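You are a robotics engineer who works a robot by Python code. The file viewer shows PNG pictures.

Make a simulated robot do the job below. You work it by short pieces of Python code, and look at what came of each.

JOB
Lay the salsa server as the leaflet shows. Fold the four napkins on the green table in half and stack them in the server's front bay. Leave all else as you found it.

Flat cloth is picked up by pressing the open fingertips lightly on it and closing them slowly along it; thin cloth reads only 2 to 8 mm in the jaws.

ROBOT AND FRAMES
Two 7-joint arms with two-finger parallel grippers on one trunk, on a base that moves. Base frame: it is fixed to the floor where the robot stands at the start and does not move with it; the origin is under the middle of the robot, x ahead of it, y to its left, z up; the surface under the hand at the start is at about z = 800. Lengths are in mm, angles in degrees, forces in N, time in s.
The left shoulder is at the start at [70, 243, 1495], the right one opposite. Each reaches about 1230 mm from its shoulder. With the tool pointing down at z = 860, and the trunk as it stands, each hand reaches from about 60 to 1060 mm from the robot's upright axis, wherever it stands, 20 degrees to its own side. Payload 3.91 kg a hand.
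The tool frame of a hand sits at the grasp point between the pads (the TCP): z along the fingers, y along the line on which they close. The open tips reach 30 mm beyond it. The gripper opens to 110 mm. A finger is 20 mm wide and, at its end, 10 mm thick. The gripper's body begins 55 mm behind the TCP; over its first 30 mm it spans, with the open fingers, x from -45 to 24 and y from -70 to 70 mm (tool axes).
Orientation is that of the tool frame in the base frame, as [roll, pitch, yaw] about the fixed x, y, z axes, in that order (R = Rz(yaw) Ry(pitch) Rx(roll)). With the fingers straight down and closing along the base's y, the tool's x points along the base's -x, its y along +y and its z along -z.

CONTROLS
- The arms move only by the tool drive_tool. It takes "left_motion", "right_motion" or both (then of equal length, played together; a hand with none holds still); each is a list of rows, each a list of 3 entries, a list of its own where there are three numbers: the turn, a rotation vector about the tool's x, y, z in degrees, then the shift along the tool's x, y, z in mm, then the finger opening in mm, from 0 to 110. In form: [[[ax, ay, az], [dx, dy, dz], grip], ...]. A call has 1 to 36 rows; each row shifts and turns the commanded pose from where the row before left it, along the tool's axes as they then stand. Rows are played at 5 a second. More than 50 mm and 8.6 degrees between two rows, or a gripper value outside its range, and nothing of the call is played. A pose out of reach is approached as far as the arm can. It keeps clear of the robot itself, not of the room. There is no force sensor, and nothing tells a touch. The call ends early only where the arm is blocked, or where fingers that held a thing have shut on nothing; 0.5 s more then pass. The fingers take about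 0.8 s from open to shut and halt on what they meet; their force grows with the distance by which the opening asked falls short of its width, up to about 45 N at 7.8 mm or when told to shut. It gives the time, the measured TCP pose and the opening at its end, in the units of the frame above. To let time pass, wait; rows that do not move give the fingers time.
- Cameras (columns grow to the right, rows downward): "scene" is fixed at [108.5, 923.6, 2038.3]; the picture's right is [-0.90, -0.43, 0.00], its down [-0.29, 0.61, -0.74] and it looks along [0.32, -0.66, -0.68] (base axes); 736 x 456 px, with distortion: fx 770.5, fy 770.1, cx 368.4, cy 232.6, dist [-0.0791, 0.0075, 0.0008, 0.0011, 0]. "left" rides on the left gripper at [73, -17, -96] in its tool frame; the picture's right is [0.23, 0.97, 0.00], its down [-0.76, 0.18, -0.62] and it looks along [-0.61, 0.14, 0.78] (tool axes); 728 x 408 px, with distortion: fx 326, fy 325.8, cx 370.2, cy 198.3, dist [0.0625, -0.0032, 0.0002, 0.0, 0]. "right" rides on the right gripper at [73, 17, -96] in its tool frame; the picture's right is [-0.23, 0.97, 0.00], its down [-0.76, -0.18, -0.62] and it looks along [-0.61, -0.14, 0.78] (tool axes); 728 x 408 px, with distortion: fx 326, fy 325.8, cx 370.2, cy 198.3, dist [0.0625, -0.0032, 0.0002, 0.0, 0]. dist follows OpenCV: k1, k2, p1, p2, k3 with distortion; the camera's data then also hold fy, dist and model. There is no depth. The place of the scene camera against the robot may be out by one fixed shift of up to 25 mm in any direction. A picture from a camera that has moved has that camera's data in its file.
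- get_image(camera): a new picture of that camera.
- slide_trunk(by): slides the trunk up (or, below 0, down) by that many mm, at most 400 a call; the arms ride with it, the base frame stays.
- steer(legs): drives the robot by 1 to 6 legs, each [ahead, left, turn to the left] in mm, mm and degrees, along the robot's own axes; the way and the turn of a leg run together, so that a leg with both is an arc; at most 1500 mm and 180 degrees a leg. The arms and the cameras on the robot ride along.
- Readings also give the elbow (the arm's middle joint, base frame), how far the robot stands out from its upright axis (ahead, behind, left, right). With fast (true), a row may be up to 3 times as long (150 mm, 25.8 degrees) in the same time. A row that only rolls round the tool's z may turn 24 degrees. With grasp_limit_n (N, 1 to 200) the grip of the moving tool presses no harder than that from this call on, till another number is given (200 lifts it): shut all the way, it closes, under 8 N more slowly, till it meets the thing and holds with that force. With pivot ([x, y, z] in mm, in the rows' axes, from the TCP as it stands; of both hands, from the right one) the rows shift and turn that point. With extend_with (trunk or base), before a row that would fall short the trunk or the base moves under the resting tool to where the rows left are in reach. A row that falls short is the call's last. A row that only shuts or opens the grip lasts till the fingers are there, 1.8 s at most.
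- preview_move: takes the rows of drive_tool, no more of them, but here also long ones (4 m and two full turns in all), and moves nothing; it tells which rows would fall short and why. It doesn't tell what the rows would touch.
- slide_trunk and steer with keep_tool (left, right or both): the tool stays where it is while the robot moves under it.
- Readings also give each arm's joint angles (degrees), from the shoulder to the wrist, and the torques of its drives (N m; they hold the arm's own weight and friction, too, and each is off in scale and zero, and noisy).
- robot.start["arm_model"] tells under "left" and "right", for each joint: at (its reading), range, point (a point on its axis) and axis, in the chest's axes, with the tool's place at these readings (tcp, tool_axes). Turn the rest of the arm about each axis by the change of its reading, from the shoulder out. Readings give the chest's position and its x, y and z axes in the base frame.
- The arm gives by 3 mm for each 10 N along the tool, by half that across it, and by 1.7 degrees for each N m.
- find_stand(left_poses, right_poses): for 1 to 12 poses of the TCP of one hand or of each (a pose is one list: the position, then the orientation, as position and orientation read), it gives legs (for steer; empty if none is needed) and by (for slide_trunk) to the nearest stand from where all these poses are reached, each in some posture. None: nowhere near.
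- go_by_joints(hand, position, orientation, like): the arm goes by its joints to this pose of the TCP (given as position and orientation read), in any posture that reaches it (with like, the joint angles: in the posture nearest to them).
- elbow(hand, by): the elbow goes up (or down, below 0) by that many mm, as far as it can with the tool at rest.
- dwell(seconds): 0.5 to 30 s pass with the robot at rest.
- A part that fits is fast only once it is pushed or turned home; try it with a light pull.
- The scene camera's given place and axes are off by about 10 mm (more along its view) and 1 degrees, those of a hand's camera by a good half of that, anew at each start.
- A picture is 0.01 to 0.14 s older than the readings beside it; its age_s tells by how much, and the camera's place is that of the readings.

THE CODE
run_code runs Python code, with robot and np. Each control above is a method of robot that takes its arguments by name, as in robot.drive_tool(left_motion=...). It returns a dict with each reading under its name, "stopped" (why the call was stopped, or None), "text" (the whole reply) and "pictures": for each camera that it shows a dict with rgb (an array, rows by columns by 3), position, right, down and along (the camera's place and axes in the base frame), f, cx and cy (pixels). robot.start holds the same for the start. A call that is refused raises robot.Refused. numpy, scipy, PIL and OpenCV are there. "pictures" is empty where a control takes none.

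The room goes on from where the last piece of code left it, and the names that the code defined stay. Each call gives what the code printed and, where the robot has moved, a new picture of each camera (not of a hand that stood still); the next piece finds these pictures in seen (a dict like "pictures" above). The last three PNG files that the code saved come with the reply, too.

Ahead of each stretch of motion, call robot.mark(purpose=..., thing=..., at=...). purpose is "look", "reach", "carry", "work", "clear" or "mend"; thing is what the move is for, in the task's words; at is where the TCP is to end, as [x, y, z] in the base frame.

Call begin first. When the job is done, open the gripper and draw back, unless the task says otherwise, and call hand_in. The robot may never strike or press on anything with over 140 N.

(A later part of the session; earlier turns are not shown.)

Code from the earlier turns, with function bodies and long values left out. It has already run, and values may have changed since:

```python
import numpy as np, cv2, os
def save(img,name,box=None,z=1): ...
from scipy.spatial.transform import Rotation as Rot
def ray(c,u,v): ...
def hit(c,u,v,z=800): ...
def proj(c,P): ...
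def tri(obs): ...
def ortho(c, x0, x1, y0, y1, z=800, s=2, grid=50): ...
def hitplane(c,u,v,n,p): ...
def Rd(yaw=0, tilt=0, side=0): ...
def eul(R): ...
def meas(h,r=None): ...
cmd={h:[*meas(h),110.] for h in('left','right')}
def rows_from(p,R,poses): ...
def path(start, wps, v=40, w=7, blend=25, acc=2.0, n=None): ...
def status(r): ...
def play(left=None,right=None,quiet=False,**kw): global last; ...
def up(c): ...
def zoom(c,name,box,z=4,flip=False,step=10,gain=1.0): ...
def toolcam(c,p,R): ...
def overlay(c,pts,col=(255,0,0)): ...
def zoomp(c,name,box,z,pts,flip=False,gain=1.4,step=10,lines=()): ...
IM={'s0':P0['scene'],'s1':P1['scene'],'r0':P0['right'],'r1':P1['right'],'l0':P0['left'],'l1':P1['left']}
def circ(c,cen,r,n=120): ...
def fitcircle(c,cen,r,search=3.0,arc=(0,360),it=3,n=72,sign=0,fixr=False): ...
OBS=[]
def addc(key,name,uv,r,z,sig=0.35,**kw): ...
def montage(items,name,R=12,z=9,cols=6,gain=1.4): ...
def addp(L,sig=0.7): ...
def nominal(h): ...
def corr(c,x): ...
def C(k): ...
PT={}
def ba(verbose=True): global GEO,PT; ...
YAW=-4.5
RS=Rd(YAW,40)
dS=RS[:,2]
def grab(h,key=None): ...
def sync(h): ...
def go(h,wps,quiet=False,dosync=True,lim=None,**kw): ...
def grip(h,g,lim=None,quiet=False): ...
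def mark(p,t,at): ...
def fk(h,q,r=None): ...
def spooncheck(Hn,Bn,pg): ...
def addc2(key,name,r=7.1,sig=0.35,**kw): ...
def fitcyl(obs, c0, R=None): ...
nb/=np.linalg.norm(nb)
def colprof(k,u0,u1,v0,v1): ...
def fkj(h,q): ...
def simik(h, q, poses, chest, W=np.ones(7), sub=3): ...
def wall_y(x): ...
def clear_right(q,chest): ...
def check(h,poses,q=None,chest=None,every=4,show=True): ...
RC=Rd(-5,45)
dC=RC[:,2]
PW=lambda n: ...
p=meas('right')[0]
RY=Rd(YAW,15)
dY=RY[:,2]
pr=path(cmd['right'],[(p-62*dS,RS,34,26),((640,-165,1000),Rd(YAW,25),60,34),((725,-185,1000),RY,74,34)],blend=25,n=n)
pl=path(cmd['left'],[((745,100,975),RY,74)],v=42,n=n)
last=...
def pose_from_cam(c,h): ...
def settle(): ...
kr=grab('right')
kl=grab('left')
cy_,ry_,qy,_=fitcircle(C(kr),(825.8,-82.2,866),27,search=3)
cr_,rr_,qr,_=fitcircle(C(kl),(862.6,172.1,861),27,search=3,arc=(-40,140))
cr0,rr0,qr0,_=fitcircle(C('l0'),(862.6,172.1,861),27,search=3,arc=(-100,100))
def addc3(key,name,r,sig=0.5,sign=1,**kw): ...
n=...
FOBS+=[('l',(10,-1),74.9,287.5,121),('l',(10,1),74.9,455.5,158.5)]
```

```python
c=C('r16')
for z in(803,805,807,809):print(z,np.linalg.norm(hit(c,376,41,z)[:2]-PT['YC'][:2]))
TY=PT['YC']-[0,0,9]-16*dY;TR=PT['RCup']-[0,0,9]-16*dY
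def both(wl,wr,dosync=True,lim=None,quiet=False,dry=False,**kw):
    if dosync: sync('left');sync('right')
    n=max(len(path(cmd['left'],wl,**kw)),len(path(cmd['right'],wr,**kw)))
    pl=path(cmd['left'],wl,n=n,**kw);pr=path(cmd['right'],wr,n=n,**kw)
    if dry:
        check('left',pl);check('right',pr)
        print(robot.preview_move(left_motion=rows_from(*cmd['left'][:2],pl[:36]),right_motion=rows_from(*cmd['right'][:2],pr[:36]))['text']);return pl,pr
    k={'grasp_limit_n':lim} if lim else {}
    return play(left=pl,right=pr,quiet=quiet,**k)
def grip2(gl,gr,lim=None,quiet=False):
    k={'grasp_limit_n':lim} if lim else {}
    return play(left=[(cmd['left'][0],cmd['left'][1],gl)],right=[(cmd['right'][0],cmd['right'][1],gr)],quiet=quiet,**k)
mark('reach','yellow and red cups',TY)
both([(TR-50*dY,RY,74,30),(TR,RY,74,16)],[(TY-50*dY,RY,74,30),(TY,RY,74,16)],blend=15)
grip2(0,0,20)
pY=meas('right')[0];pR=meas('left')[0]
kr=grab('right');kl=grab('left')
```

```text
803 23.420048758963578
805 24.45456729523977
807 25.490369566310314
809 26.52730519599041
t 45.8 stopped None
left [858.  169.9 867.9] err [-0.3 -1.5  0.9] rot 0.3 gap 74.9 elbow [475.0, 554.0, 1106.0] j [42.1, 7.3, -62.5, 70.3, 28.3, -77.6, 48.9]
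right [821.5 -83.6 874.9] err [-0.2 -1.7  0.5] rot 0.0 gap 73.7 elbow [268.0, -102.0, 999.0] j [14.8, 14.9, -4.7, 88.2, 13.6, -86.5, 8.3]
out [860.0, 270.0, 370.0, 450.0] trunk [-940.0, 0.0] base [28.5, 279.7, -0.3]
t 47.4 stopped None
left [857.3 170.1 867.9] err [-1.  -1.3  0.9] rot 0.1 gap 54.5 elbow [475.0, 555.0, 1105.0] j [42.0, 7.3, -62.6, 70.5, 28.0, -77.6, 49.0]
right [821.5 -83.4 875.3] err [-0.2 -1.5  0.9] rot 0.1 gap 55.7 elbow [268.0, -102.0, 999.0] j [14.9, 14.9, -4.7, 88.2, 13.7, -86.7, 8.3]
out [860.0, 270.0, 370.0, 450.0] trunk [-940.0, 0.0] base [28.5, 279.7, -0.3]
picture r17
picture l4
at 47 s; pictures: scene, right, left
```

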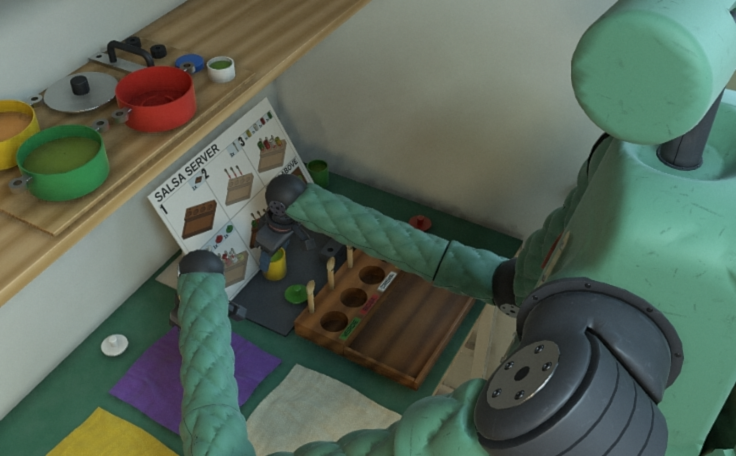

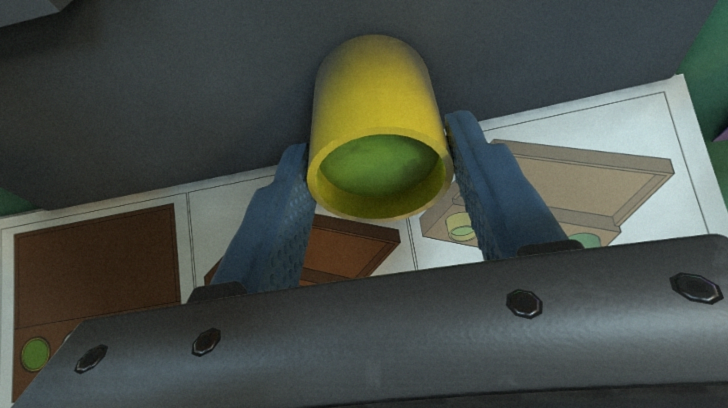

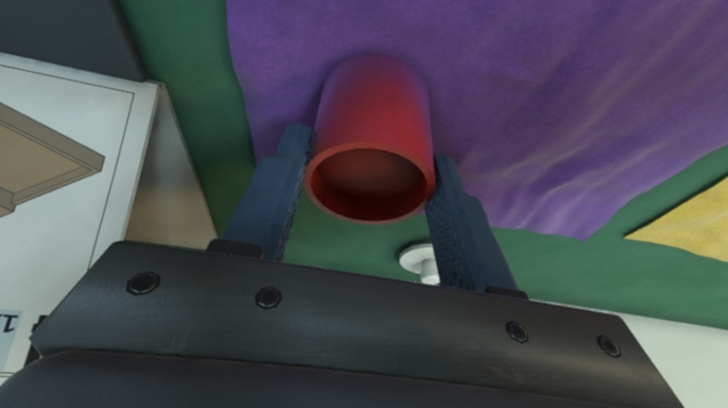

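```python
def rimfit(k,cen,r=24.0,**kw):
    c=C(k);cen,rr,q,res=fitcircle(c,cen,24,sign=1,search=5,**kw)
    o=np.array(c['position']);cen2=o+(cen-o)*r/rr
    print(k,'rim',cen,round(rr,2),round(res,2),'scaled',cen2);return cen2,circ(c,cen,rr)
cY,l1=rimfit(kr,PT['YC']);cR,l2=rimfit(kl,PT['RCup'])
zoomp(C(kr),'a.png',(280,20,480,240),4,[],lines=[l1,circ(C(kr),cY,27.3),circ(C(kr),cY-[0,0,59],27.3)])
zoomp(C(kl),'b.png',(280,20,480,240),4,[],lines=[l2,circ(C(kl),cR,27.3),circ(C(kl),cR-[0,0,59],27.3)])
offY=cY-pY;offR=cR-pR;print(offY,offR)
hY=np.r_[PT['W4'][:2],853+59]-offY;hR=np.r_[PT['W2'][:2],853+59]-offR
zY=hY[2]+8;zR=hR[2]+8
wr=[((pY[0]-3,pY[1],zY),None,None,14),((770,-200,zY),None,None,24),((690,-232,zY),None,None,24),(hY+[0,0,8],None,None,24),(hY,None,None,8)]
wl=[((pR[0]-3,pR[1],zR),None,None,14),((690,130,zR),None,None,30),((600,75,zR),None,None,30),(hR+[-5,0,8],None,None,30),(hR,None,None,8)]
pl,pr=both(wl,wr,dry=True,blend=35,acc=3);print(len(pl))
```

```text
r17 rim [825.2 -83.6 867.9] 24.22 0.07 scaled [824.3 -83.4 868.6]
l4 rim [861.6 169.6 860.6] 24.04 0.07 scaled [861.4 169.6 860.7]
[ 2.8 -0.  -6.7] [ 4.1 -0.5 -7.2]
3 [855.6 170.1 901.1] elbow [ 481.9  561.1 1109.4] q [ 42.2   8.3 -62.1  74.3  28.9 -81.1  49.8] 
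7 [795.6 155.8 927.2] elbow [ 464.   577.8 1094.9] q [ 39.8  10.1 -63.1  84.4  27.4 -86.9  54.7] 
11 [684.1 124.5 927.2] elbow [ 422.8  582.4 1062.2] q [ 34.4  10.7 -66.7  95.7  22.8 -92.6  62.4] 
15 [602.8  55.6 927.2] elbow [ 399.6  532.6 1041.4] q [ 31.4   5.5 -71.   97.8  18.1 -96.7  68.3] 
19 [607.5 -58.  926.8] elbow [ 410.4  423.2 1057.9] q [ 33.5  -6.1 -72.6  84.9  16.5 -95.1  69.4] 
22 [612.7 -66.5 919.2] elbow [ 411.   414.4 1060.3] q [ 33.6  -7.1 -72.7  82.7  16.4 -93.8  69.2] 
3 [819.9 -83.4 903.5] elbow [ 271.7 -109.1  999. ] q [ 14.3  15.3  -4.3  91.3  14.  -89.9   8.9] [263.7 215.9]
7 [ 801.3 -124.6  926.7] elbow [ 256.7 -134.8 1002. ] q [ 12.7  18.   -1.6  94.7  16.7 -92.1   7.2] [237. 189.]
11 [ 763.3 -197.   926.7] elbow [ 217.9 -174.  1006.3] q [  8.5  22.    3.4  96.8  21.  -91.4   3.7] [195.5 147.5]
15 [ 688.4 -227.9  926.7] elbow [ 144.  -194.3 1003.7] q [  0.   24.    8.3 104.2  24.  -91.6   2.7] [170.8 122.8]
19 [ 606.8 -223.   926.2] elbow [  62.2 -193.3 1003.4] q [ -9.4  23.7  12.  112.9  25.1 -91.6   3.2] [166.9 118.9]
22 [ 601.6 -222.4  918.7] elbow [  55.5 -191.2 1003.1] q [-10.2  23.4  12.  112.8  24.9 -90.7   3.1] [168.5 120.5]
min wall,sill [166.8 118.8]
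every row is in reach
23
at 47 s; pictures: scene, a.png, b.png
```

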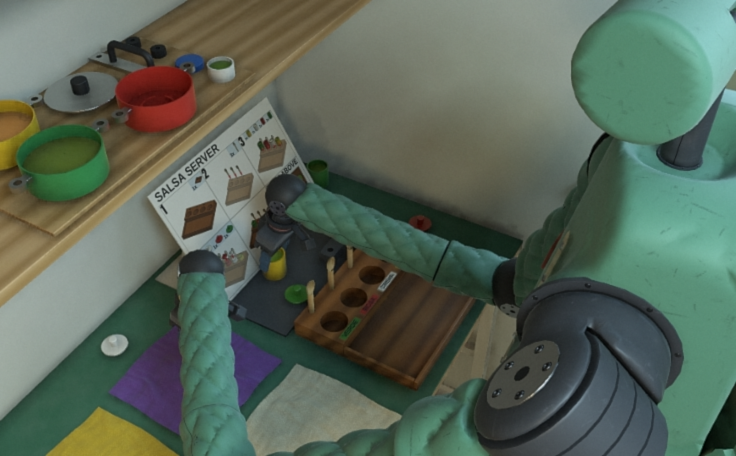

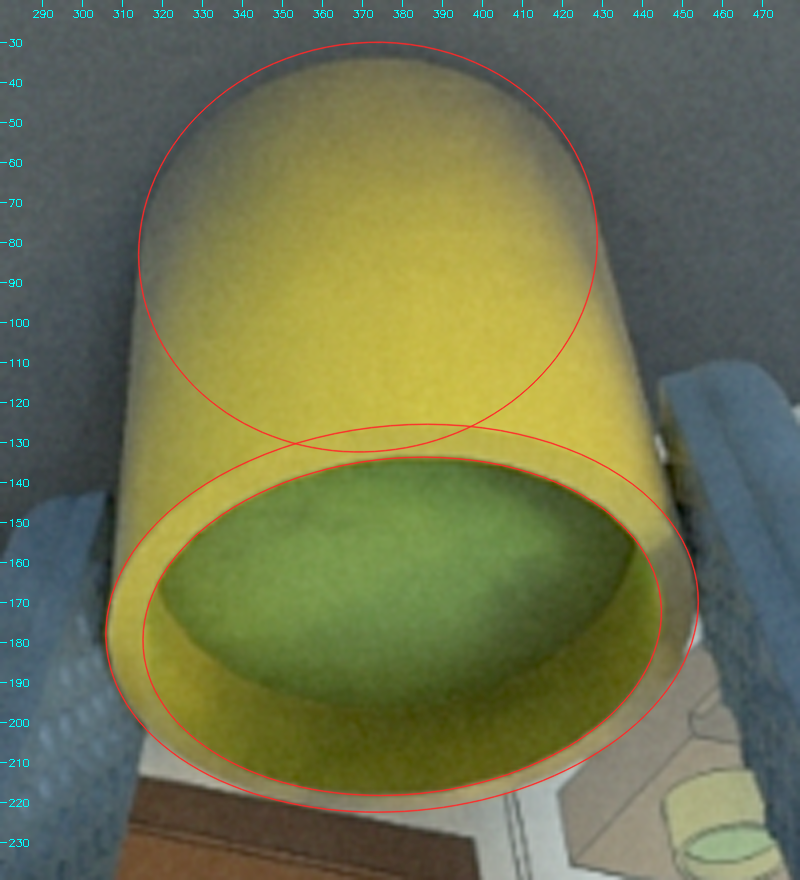

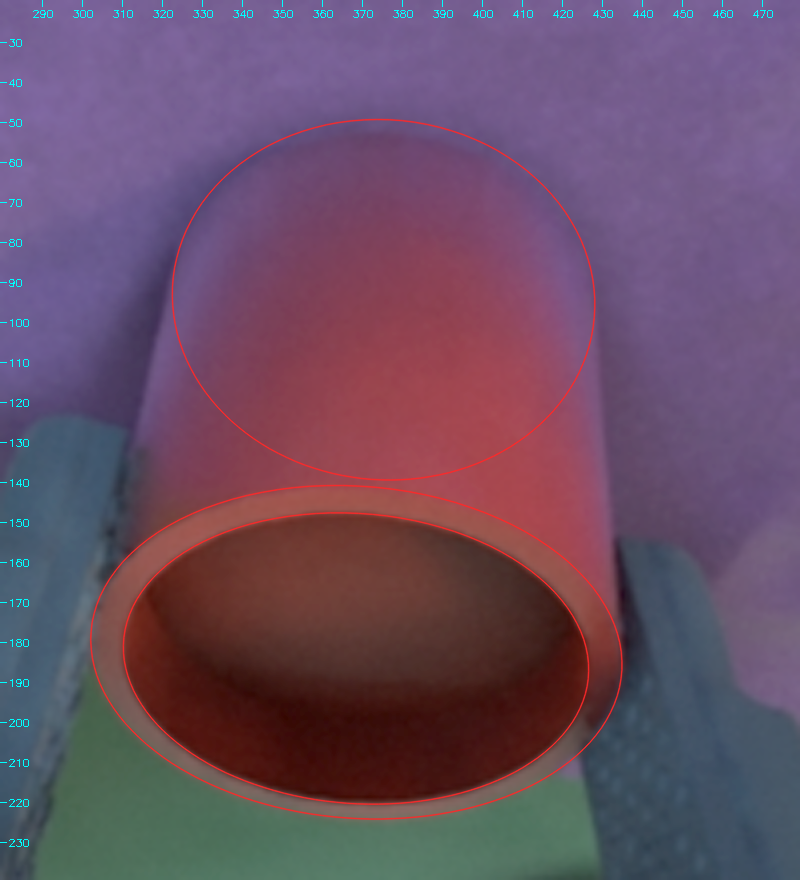

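```python
mark('carry','yellow and red cups',hY-[0,0,41])
play(left=pl,right=pr)
kr=grab('right');kl=grab('left')
def cupcheck(k,h,off,Wn,name):
    c=C(k);p=meas(h)[0];cen,l=rimfit(k,p+off);print('moved in hand',cen-p-off)
    w,rw,q,res=fitcircle(c,PT[Wn],29,sign=1,search=4,arc=(100,260));print('well',w,rw,res,'model',PT[Wn],'cup',cen)
    w2,_,_,_=fitcircle(c,PT[Wn],29.1,sign=1,search=4,arc=(100,260),fixr=True);print('well fixr',w2,'shift',(w2-cen)[:2],(PT[Wn]-cen)[:2])
    zoomp(c,name,(180,0,580,240),3,[],lines=[l,circ(c,PT[Wn],29.1),circ(c,cen-[0,0,56],27.3)],step=20)
    return cen
cY2=cupcheck(kr,'right',offY,'W4','a.png');cR2=cupcheck(kl,'left',offR,'W2','b.png')
```

```text
t 52.4 stopped None
left [612.7 -66.8 918.8] err [-0.  -0.3 -0.4] rot 0.1 gap 54.5 elbow [410.0, 419.0, 1062.0] j [34.4, -6.9, -72.3, 82.4, 16.5, -93.3, 68.9]
right [ 601.6 -223.1  919.4] err [-0.  -0.7  0.7] rot 0.2 gap 55.7 elbow [58.0, -186.0, 1002.0] j [-8.8, 23.3, 11.6, 112.4, 24.5, -91.1, 2.9]
out [610.0, 270.0, 310.0, 560.0] trunk [-940.0, 0.0] base [28.5, 279.7, -0.3]
picture r18
picture l5
r18 rim [ 604.5 -223.1  912.7] 24.02 0.1 scaled [ 604.4 -223.   912.8]
moved in hand [-0.   0.1  0.1]
well [ 605.2 -222.6  841.4] 29.71741702489889 0.1112426535470199 model [ 604.5 -222.4  841.4] cup [ 604.4 -223.   912.8]
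well fixr [ 604.4 -222.5  841.4] shift [0.  0.6] [0.  0.6]
l5 rim [616.8 -67.4 911.6] 23.96 0.09 scaled [617.  -67.4 911.5]
moved in hand [ 0.2 -0.1 -0.1]
well [618.2 -66.8 841.4] 29.454376757120173 0.1168978061172794 model [616.8 -67.  841.4] cup [617.  -67.4 911.5]
well fixr [617.8 -66.8 841.4] shift [0.8 0.6] [-0.2  0.4]
at 52 s; pictures: scene, right, left, a.png, b.png
```

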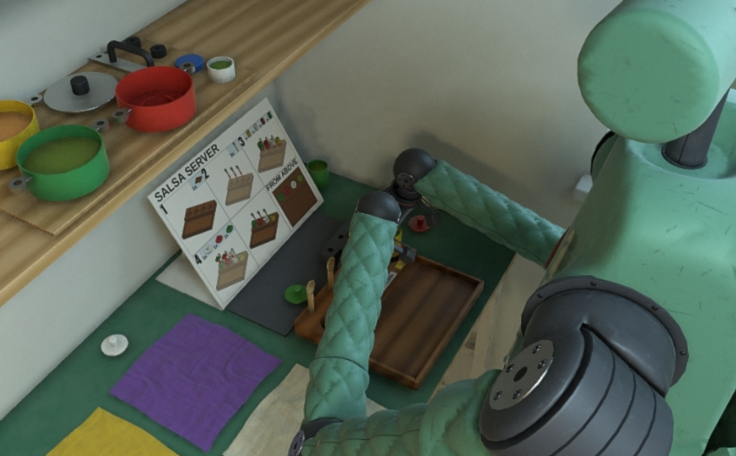

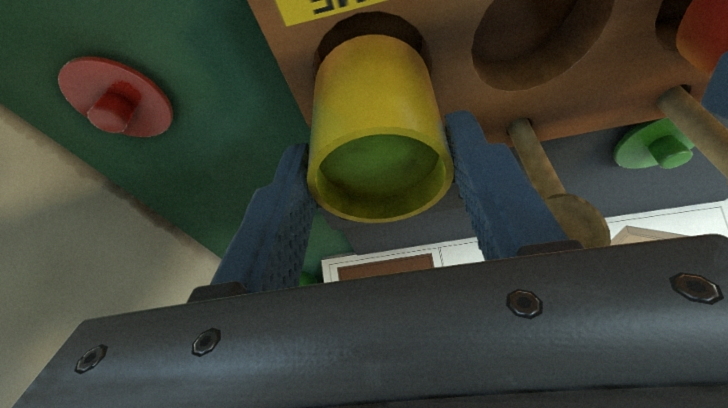

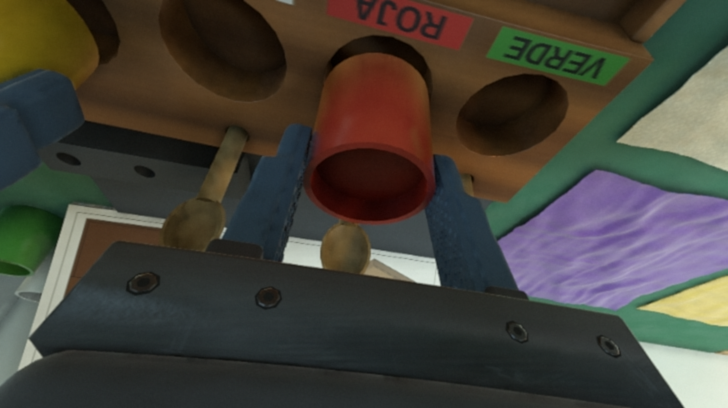

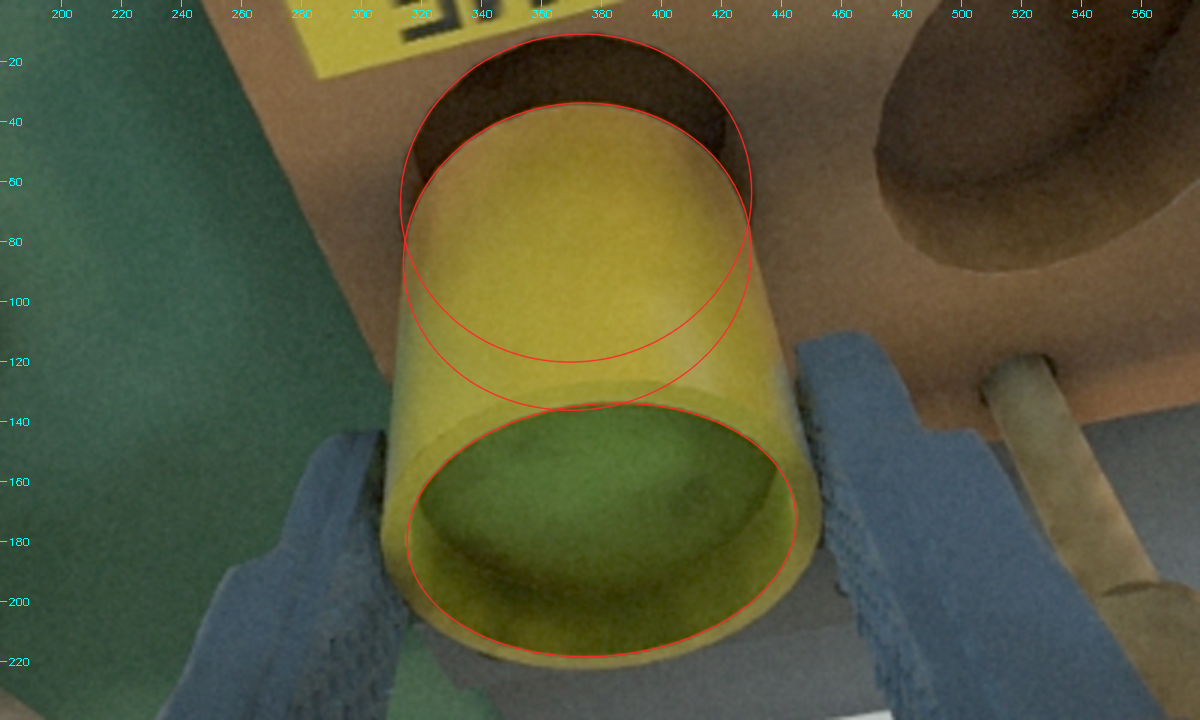

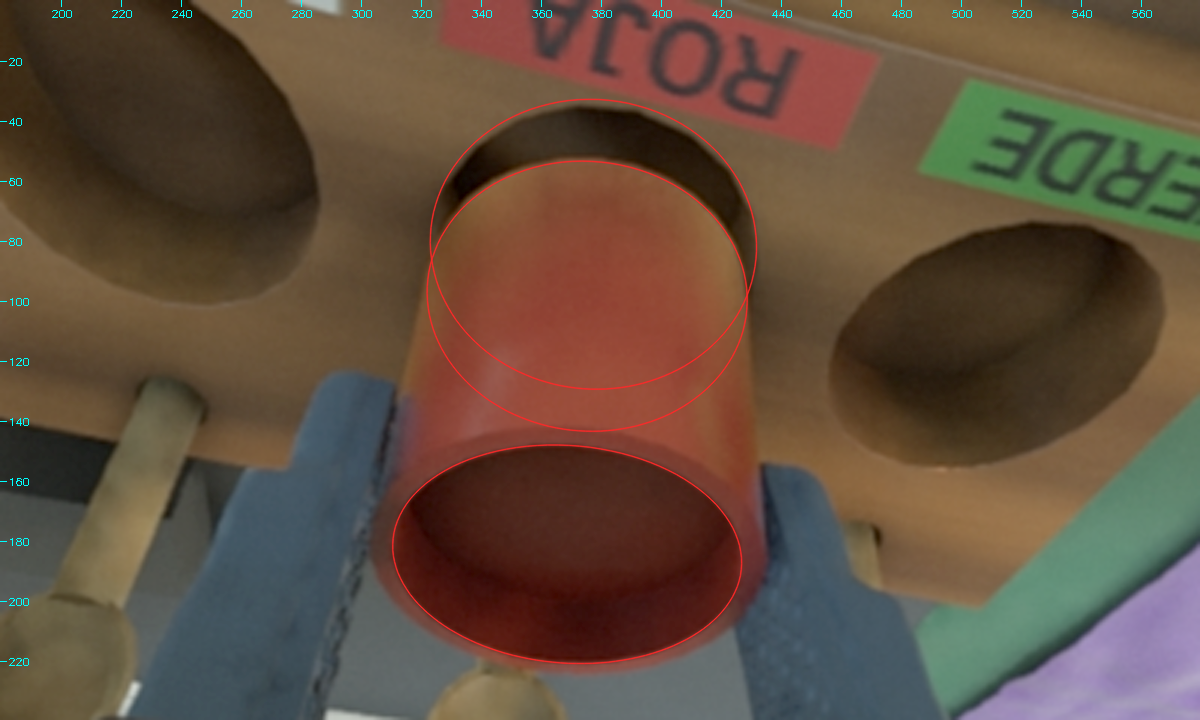

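```python
for z in(809,811,813,815):print(z,np.linalg.norm(hit(C(kr),505,63,z)[:2]-PT['W3'][:2]),np.linalg.norm(hit(C(kl),262,71,z)[:2]-PT['W3'][:2]))
pl_=meas('left')[0];pr_=meas('right')[0]
dzY=cY2[2]-(812+59.5);dzR=cR2[2]-(812+59.5);print(dzY,dzR)
both([(pl_+[.7,.6,-8],None,None,8),(pl_+[.7,.6,-dzR],None,None,9)],[(pr_+[.4,.5,-8],None,None,8),(pr_+[.4,.5,-dzY],None,None,9)],blend=2)
kr=grab('right');kl=grab('left')
for k,h,off in((kr,'right',offY),(kl,'left',offR)):
    cen,l=rimfit(k,meas(h)[0]+off);print(cen-meas(h)[0]-off)
print(last['left_joint torques'],last['right_joint torques'])
```

```text
809 33.932447146074104 31.608216994098857
811 32.57082608995232 30.37036398676045
813 31.2283091416117 29.162446841391947
815 29.907469105685994 27.988341730301407
41.30366457632658 39.98821045584543
t 54.1 stopped None
left [613.5 -65.4 879.4] err [0.1 0.8 0.6] rot 0.1 gap 54.5 elbow [402.0, 419.0, 1057.0] j [33.5, -6.9, -73.4, 78.8, 15.9, -89.2, 68.9]
right [ 602.  -221.8  879.4] err [0.  0.8 1.3] rot 0.2 gap 55.7 elbow [53.0, -178.0, 999.0] j [-9.3, 22.5, 10.5, 108.8, 23.3, -86.8, 2.1]
out [620.0, 270.0, 310.0, 550.0] trunk [-940.0, 0.0] base [28.5, 279.7, -0.3]
picture r19
picture l6
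r19 rim [ 604.9 -221.8  872.7] 24.03 0.09 scaled [ 604.8 -221.8  872.8]
[-0.  -0.   0.1]
l6 rim [617.7 -65.8 872.2] 24.0 0.09 scaled [617.7 -65.8 872.2]
[0.1 0.2 0. ]
[32.04, -21.86, 8.48, 14.27, -0.41, 0.06, -0.03] [8.21, 19.96, 5.84, 21.48, 0.02, 0.46, 0.05]
at 54 s; pictures: scene, right, left
```

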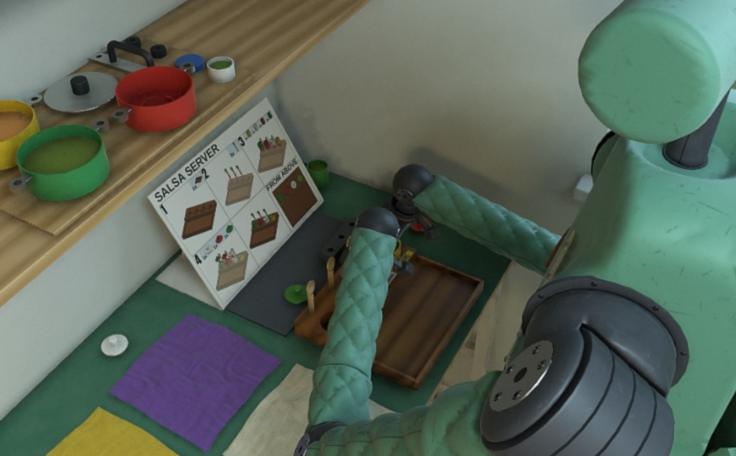

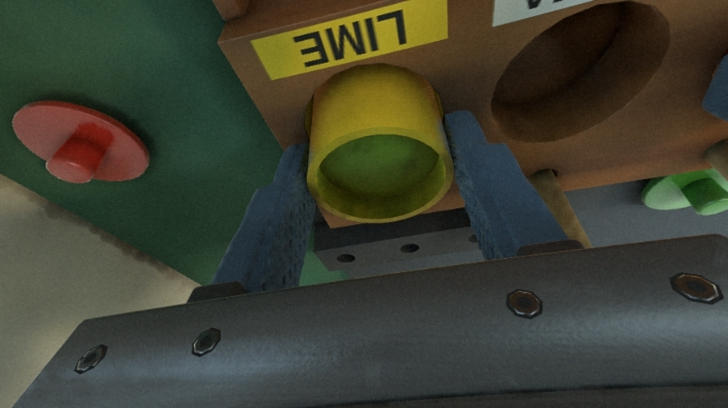

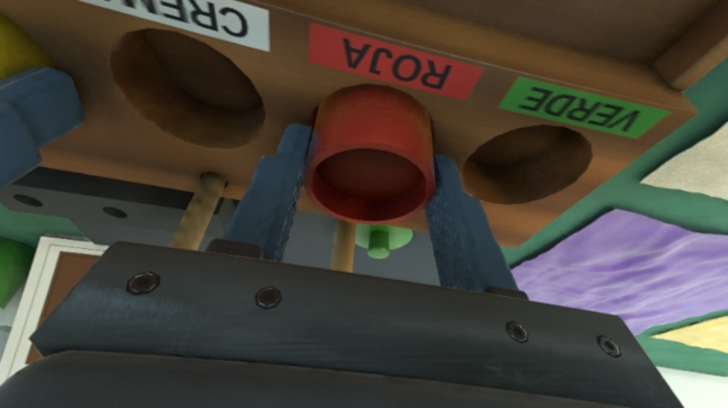

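```python
mark('clear','yellow and red cups',meas('right')[0]-50*dY)
grip2(68,68,quiet=True)
kr=grab('right');kl=grab('left')
cYf,_=rimfit(kr,np.r_[PT['W4'][:2],872]);cRf,_=rimfit(kl,np.r_[PT['W2'][:2],872])
pl_=meas('left')[0];pr_=meas('right')[0]
RL=Rd(-10,30);dL=RL[:,2]
GC=np.array([894,-416.4,852.]);TG=GC-16*dC
wl=[(pl_-55*dY,None,68,22),((600,100,950),RY,60,40),((900,270,945),RL,44,42)]
wr=[(pr_-55*dY,None,68,22),((690,-315,940),Rd(-5,32),70,34),((770,-402,925),RC,70,34),(TG-75*dC,RC,70,25)]
pl,pr=both(wl,wr,dry=True,blend=30)
mark('reach','green cup',TG)
play(left=pl,right=pr)
kr=grab('right');kl=grab('left')
zoom(IM[kr],'a.png',(200,40,520,290),4,True,gain=1.3,step=10)
```

```text
picture r20
picture l7
r20 rim [ 605.8 -221.9  872. ] 24.27 0.08 scaled [ 604.8 -221.7  872.9]
l7 rim [617.9 -66.  872. ] 24.1 0.08 scaled [617.5 -66.1 872.4]
3 [599.8 -45.4 933.6] elbow [ 407.6  436.  1055.4] q [ 33.4  -4.3 -72.6  87.8  17.1 -96.2  69.7] 
7 [612.8 104.7 949.5] elbow [ 400.6  577.3 1049. ] q [ 32.2  10.6 -69.1 103.2  20.3 -97.8  66.9] 
11 [755.4 188.  947.4] elbow [ 437.3  637.3 1089.8] q [ 37.7  16.9 -65.2  96.1  22.4 -84.7  56.8] 
15 [891.  264.9 945.1] elbow [ 467.7  663.3 1126.8] q [ 42.7  19.7 -62.5  84.2  25.1 -70.3  46.4] 
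16 [900. 270. 945.] elbow [ 469.9  663.9 1129.2] q [ 43.   19.7 -62.3  83.3  25.3 -69.3  45.7] 
3 [ 594.5 -225.1  925.3] elbow [  49.8 -194.9 1003. ] q [-10.4  23.4  12.3 113.7  25.  -91.5   3.2] [164.5 116.5]
7 [ 671.5 -297.8  938.2] elbow [  89.  -207.5 1006.4] q [ -5.8  24.6  16.2 105.8  27.6 -76.7  -2.8] [125.8  97.2]
11 [ 751.1 -381.4  928.5] elbow [ 142.5 -221.  1014.9] q [  0.5  26.1  18.3  92.1  33.1 -59.5 -12.2] [48.1 71. ]
15 [ 825.4 -410.1  917. ] elbow [ 214.3 -226.1 1029.4] q [  9.2  26.9  15.6  79.9  34.7 -53.3 -16.8] [24.1 80.7]
16 [ 829.9 -410.8  916.3] elbow [ 219.  -226.  1030.5] q [  9.8  26.9  15.4  79.2  34.6 -53.1 -17. ] [23.7 82. ]
min wall,sill [23.7 69.1]
every row is in reach
t 58.8 stopped None
left [900.  271.  945.5] err [0.  1.  0.5] rot 0.2 gap 45.4 elbow [470.0, 669.0, 1128.0] j [43.3, 19.6, -61.9, 83.5, 24.7, -69.6, 45.9]
right [ 829.5 -411.   916.9] err [-0.4 -0.2  0.6] rot 0.2 gap 70.8 elbow [218.0, -222.0, 1033.0] j [10.3, 27.3, 15.2, 79.1, 35.3, -52.8, -17.6]
out [900.0, 270.0, 490.0, 740.0] trunk [-940.0, 0.0] base [28.5, 279.7, -0.3]
picture r21
picture l8
at 59 s; pictures: scene, right, left, a.png
```

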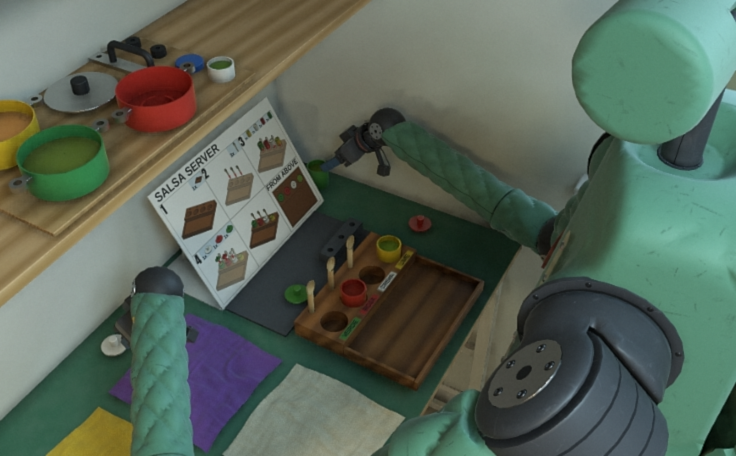

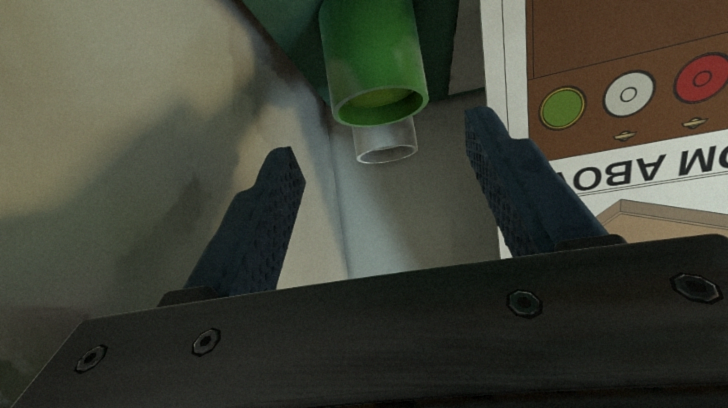

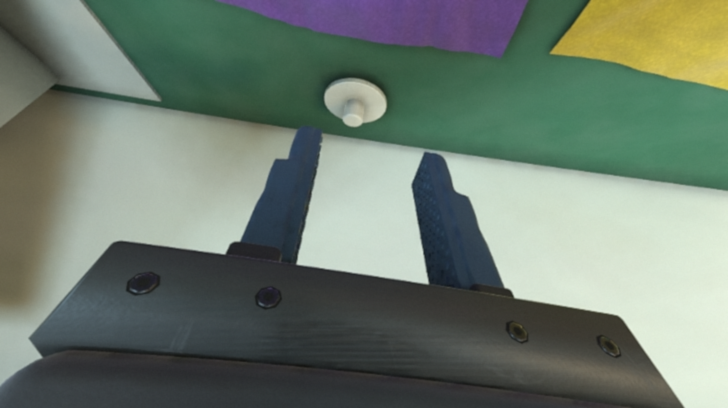

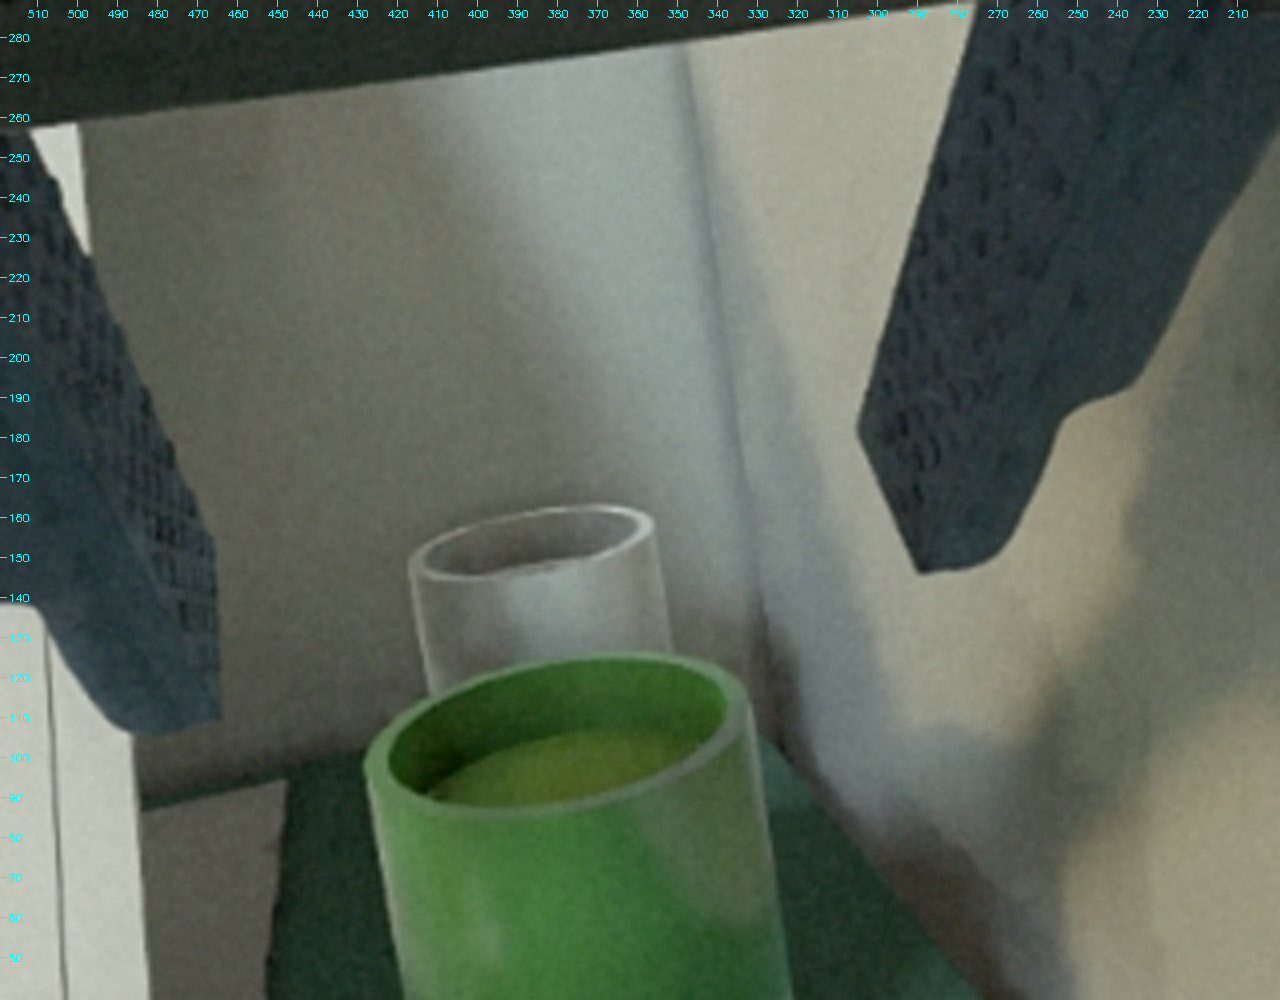

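```python
c=C(kr)
cG,l1=rimfit(kr,(894,-416.4,860));
cW,rW,_,res=fitcircle(c,(997,-434,860),24,sign=1,search=3);print('white',cW,rW,res)
fitcyl([('r14',226.5,226,1),('r10',176.3,234,1),('r2',231.3,224,1),('r1',308,282,1),(kr,355.7,155,1),(kr,416.8,143,-1),(kr,351.2,128,1),(kr,413,120,-1)],(997,-434),27.3)
fitcyl([('r14',181.3,210,1),('r14',230.5,208,-1),('r10',118.3,220,1),('r10',171.8,222,-1),('r2',181.7,200,1),('r2',237,205,-1),('r12',249.6,220,1),(kr,331.3,108,1),(kr,427.8,94,-1)],(894,-416),27.3)
ob=[('r14',231,275,1),('r10',185.5,290,1),('r2',235.5,265,1),('r15',231,280,1),('r1',303.5,283,1),(kr,348,275,1),(kr,338.5,210,1),(kr,330.5,145,1)]
fitcyl(ob,(1040,-490),1e-6)
for uv in((499.7,257),(497,226),(486,104),(482,42),(480,5)):print('board edge',hitplane(c,*uv,nb,PT['FAbr']))
for uv in((328.5,105),(275,40),(245,2),(428,102),(484,86.5)):print('table edge',hit(c,*uv,801))
print('base plate',hit(c,447.5,94.5,803),hit(c,453,42,803))
for x in(1035,1045,1055):print(x,hitplane(c,338.5,210,[1,0,0],[x,0,0]))
zoomp(c,'a.png',(300,60,460,190),6,[],True,lines=[l1,circ(c,cW,rW)])
```

```text
r21 rim [ 894.2 -416.3  860. ] 24.33 0.1 scaled [ 891.8 -415.9  861. ]
white [ 997.5 -432.9  860. ] 23.570145720150506 0.3775879703803273
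[ 995.8 -432.7   27. ] [-0.1  0.1 -0.4  0.5 -0.   0.2  0.4  0.3]
[ 893.4 -416.2   27. ] [-0.5 -0.4 -0.4 -0.5  0.1  0.2  0.2 -0.   0.1]
[1048.2 -501.    27. ] [ 0.1  1.2 -0.9  0.3 -2.8  0.7  1.3  0.2]
board edge [ 927.2 -364.9  954. ]
board edge [ 917.2 -364.1  935.7]
board edge [ 884.2 -362.1  875.2]
board edge [ 870.8 -361.   850.7]
board edge [ 863.8 -360.3  837.8]
table edge [ 999.9 -481.1  801. ]
table edge [ 893.9 -475.   801. ]
table edge [ 860.5 -472.5  801. ]
table edge [1051.3 -390.3  801. ]
table edge [1047.6 -335.3  801. ]
base plate [1039.6 -370.6  803. ] [ 948.9 -365.7  803. ]
1035 [1035.  -497.8  897.6]
1045 [1045.  -501.3  896.5]
1055 [1055.  -504.7  895.4]
at 59 s; pictures: a.png
```

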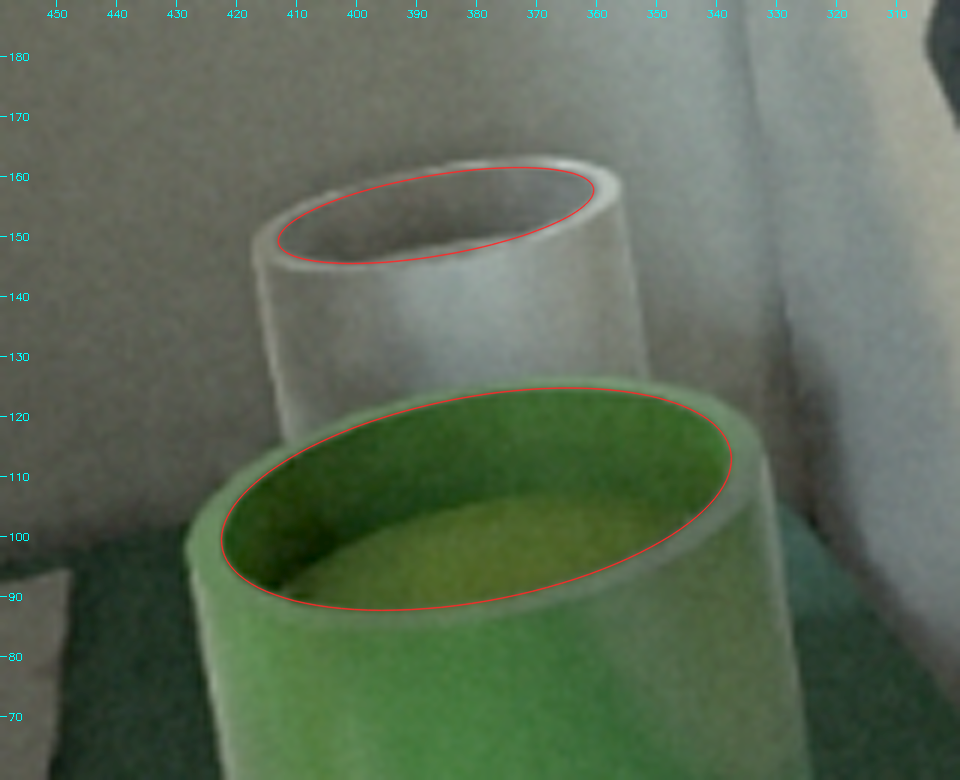

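```python
GC=np.array([893.2,-416.2,860.5-8]);TG=GC-16*dC
mark('reach','green cup',TG)
go('right',[(TG,RC,70)],v=20)
grip('right',0,20)
pG=meas('right')[0];kr=grab('right')
cG,l1=rimfit(kr,(893.2,-416.2,860.5));offG=cG-pG;print(offG)
zoomp(C(kr),'a.png',(260,0,520,260),4,[],True,lines=[l1,circ(C(kr),cG,27.3),circ(C(kr),cG-[0,0,56],27.3)])
```

```text
t 60.4 stopped None
left [899.6 270.3 945.5] err [-0.4  0.3  0.5] rot 0.2 gap 45.4 elbow [470.0, 669.0, 1128.0] j [43.2, 19.5, -61.9, 83.7, 24.5, -69.8, 46.0]
right [ 881.8 -415.1  863.3] err [-0.1  0.1 -0.5] rot 0.3 gap 70.8 elbow [277.0, -212.0, 1047.0] j [17.5, 26.3, 11.8, 65.3, 36.3, -45.9, -22.5]
out [900.0, 270.0, 490.0, 740.0] trunk [-940.0, 0.0] base [28.5, 279.7, -0.3]
t 61.5 stopped None
left [899.9 270.3 945.3] err [-0.1  0.3  0.3] rot 0.2 gap 45.4 elbow [470.0, 668.0, 1128.0] j [43.2, 19.5, -61.9, 83.6, 24.5, -69.7, 46.0]
right [ 881.8 -415.3  863.9] err [-0.1 -0.1  0.1] rot 0.3 gap 55.4 elbow [277.0, -213.0, 1047.0] j [17.5, 26.3, 11.7, 65.3, 36.3, -46.1, -22.5]
out [900.0, 270.0, 490.0, 740.0] trunk [-940.0, 0.0] base [28.5, 279.7, -0.3]
picture r22
r22 rim [ 888.2 -415.4  860.5] 23.35 0.22 scaled [ 891.5 -416.   859.9]
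[ 9.7 -0.7 -4. ]
at 62 s; pictures: scene, right, a.png
```

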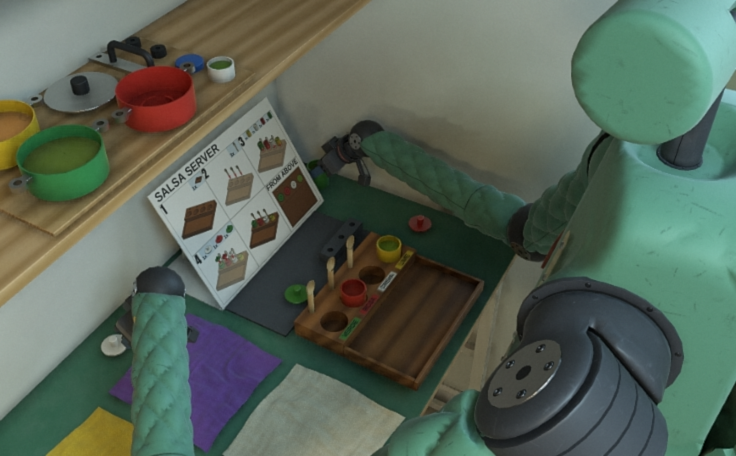

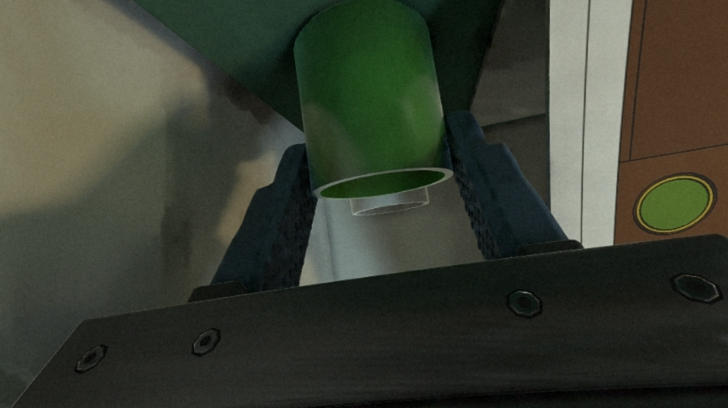

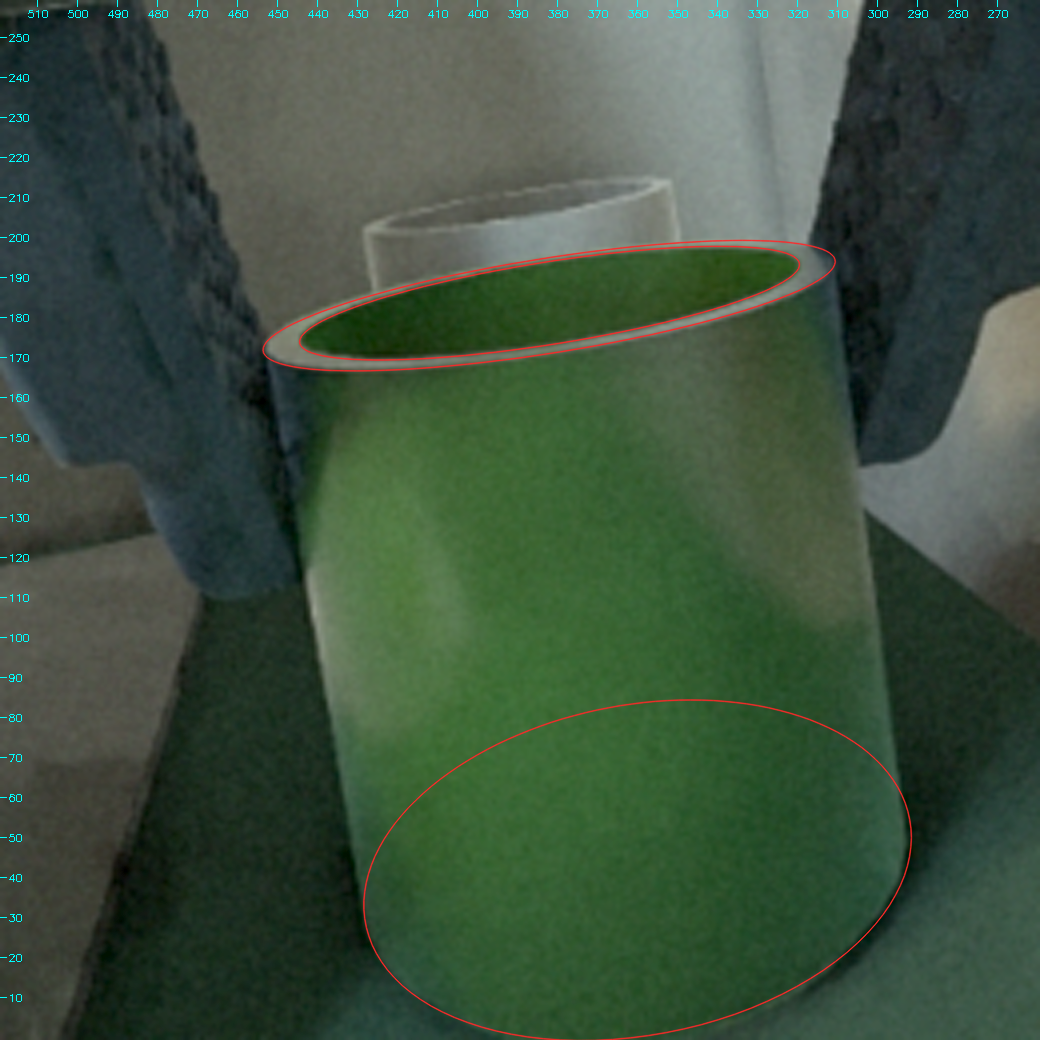

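```python
offG=np.array([11.2,-0.9,-3.7])
hG=np.r_[PT['W1'][:2]+[0.3,0.3],851+59.5]-offG
wr=[(pG+[-6,1,22],None,None,12),((790,-398,928),None,None,24),((690,-305,952),None,None,28),((592,-200,952),None,None,28),((603,hG[1]-8,952),None,None,28),(hG,None,None,14)]
sync('right');pr=path(cmd['right'],wr,blend=35,acc=3);check('right',pr);print(len(pr))
mark('carry','green cup',hG-[0,0,38])
play(right=pr)
kr=grab('right');p=meas('right')[0];c=C(kr)
zoomp(c,'a.png',(160,0,600,260),3,[],True,lines=[circ(c,p+offG,27.3),circ(c,p+offG-[0,0,56],27.3),circ(c,PT['W1'],29.5),circ(c,PT['W2'],29.5),circ(c,PT['H1'],7.1),circ(c,PT['H2'],7.1)],step=20)
print(p+offG-PT['W1'])
```

```text
3 [ 864.5 -412.1  890.9] elbow [ 255.6 -220.6 1038.7] q [ 13.7  26.7  13.2  72.   35.1 -49.6 -19.1] [24.4 98. ]
7 [ 783.5 -389.3  928.7] elbow [ 168.4 -221.7 1019.1] q [  3.1  26.6  17.3  88.3  34.2 -55.3 -13.8] [42.4 75.3]
11 [ 704.9 -318.7  948.2] elbow [  84.8 -187.9  999.1] q [ -6.6  22.5  19.3 103.9  29.9 -59.3  -8.2] [108.2 101.4]
15 [ 629.8 -240.5  952. ] elbow [   6.5 -136.9  988.7] q [-15.2  16.7  19.  116.1  24.5 -60.8  -4.7] [182.  152.4]
19 [ 594.9 -146.6  952. ] elbow [-30.5 -68.3 979.4] q [-18.9   9.5  14.4 123.5  15.3 -62.   -1.9] [273.7 231.4]
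23 [600.7 -37.9 952. ] elbow [-25.   14.4 969. ] q [-18.    1.2   6.2 125.8   2.8 -63.3   0.5] [369.3 321.9]
27 [610.   10.1 922.6] elbow [-22.8  52.2 968.7] q [-17.8  -2.5   2.6 122.5  -2.8 -59.9   1.5] [389.4 356.4]
29 [612.1  11.9 914.2] elbow [-22.4  53.6 968.7] q [-17.8  -2.7   2.5 121.5  -3.  -58.9   1.6] [389.4 357.5]
min wall,sill [22.3 75.3]
30
t 68.4 stopped None
left [899.8 271.4 945.4] err [-0.2  1.4  0.4] rot 0.2 gap 45.4 elbow [471.0, 666.0, 1128.0] j [43.4, 19.2, -61.9, 83.0, 24.6, -69.6, 45.9]
right [612.9  12.2 914.6] err [0.8 0.3 0.4] rot 0.3 gap 55.4 elbow [-20.0, 56.0, 966.0] j [-16.5, -2.4, 2.8, 120.8, -2.2, -59.0, 0.9]
out [900.0, 270.0, 490.0, 320.0] trunk [-940.0, 0.0] base [28.5, 279.7, -0.3]
picture r23
[ 1.1  0.6 69.5]
at 68 s; pictures: scene, right, a.png
```

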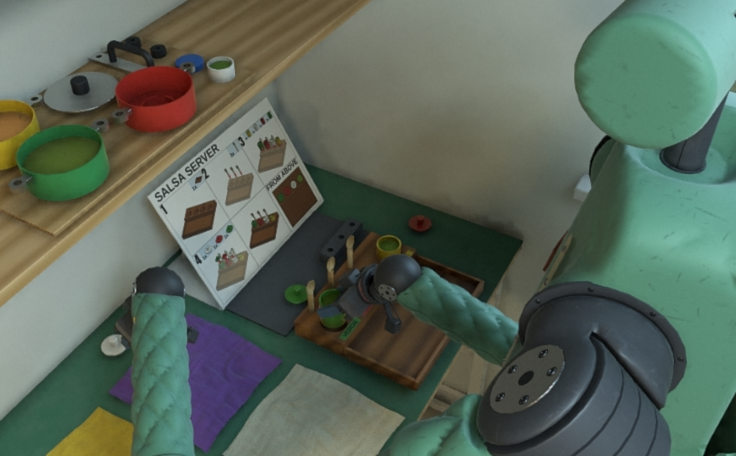

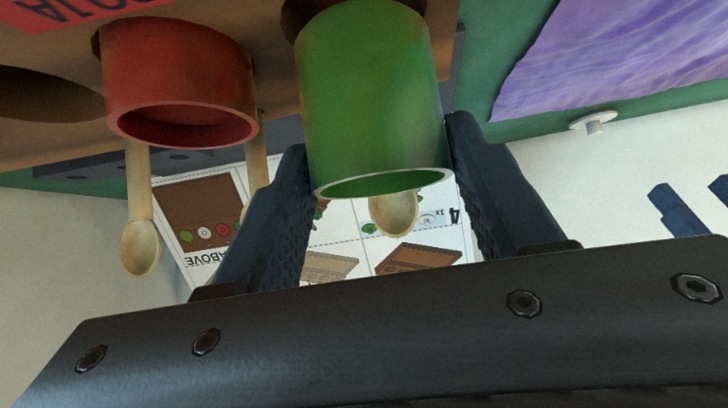

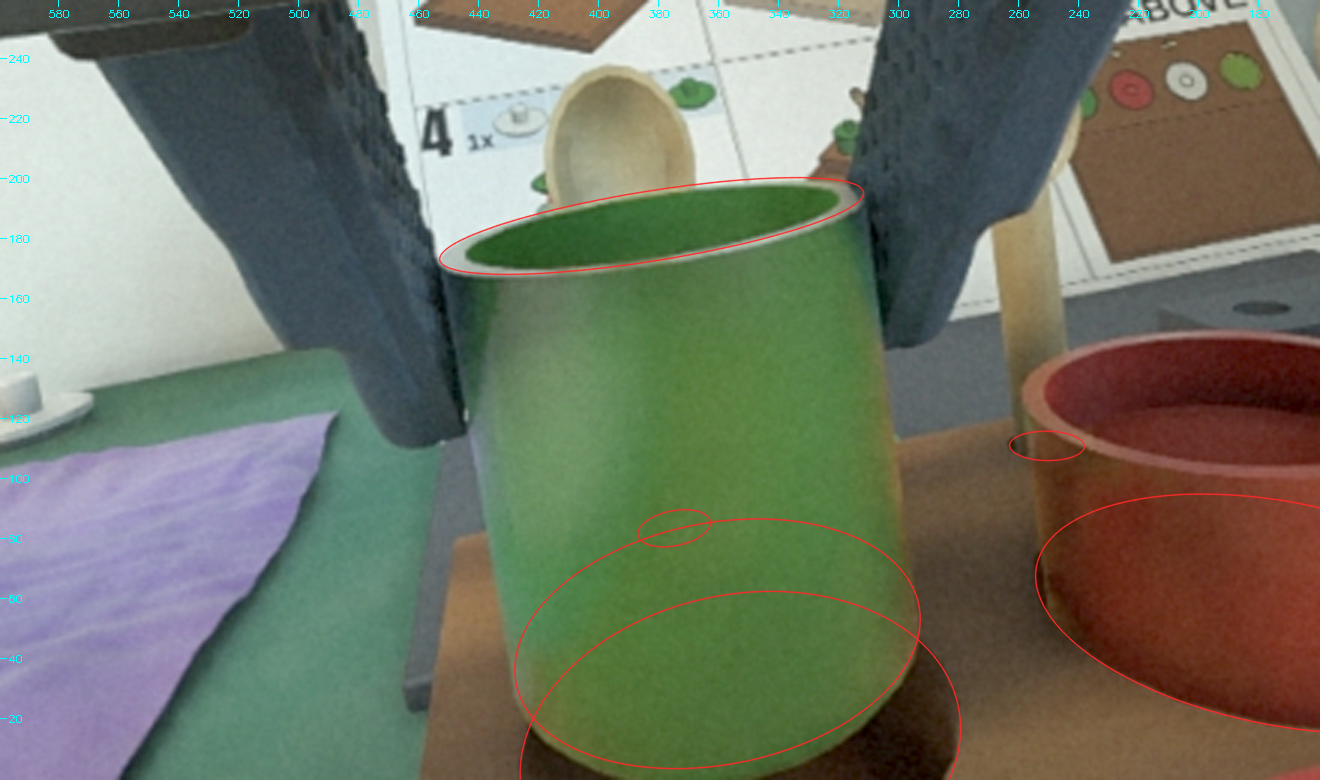

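```python
p=meas('right')[0];dz=p[2]+offG[2]-872.6
go('right',[(p+[0,-.5,-8],None,None,8),(p+[0,-.5,-dz],None,None,9)],blend=2)
kr=grab('right');c=C(kr);p=meas('right')[0]
zoomp(c,'a.png',(160,0,600,260),3,[],True,lines=[circ(c,p+offG,27.3),circ(c,PT['W1'],29.5)],step=20)
print(last['right_joint torques'])
```

```text
t 70.1 stopped None
left [899.8 271.3 945.4] err [-0.2  1.3  0.4] rot 0.2 gap 45.4 elbow [471.0, 666.0, 1128.0] j [43.4, 19.2, -61.9, 83.0, 24.6, -69.6, 45.9]
right [612.5  11.4 875.8] err [-0.4 -0.3 -0.5] rot 0.3 gap 55.4 elbow [-25.0, 55.0, 967.0] j [-17.1, -2.3, 2.9, 116.8, -2.2, -54.3, 1.1]
out [900.0, 270.0, 490.0, 320.0] trunk [-940.0, 0.0] base [28.5, 279.7, -0.3]
picture r24
[3.86, -1.49, -0.45, 26.58, -0.35, 0.89, 0.1]
at 70 s; pictures: scene, right, a.png
```

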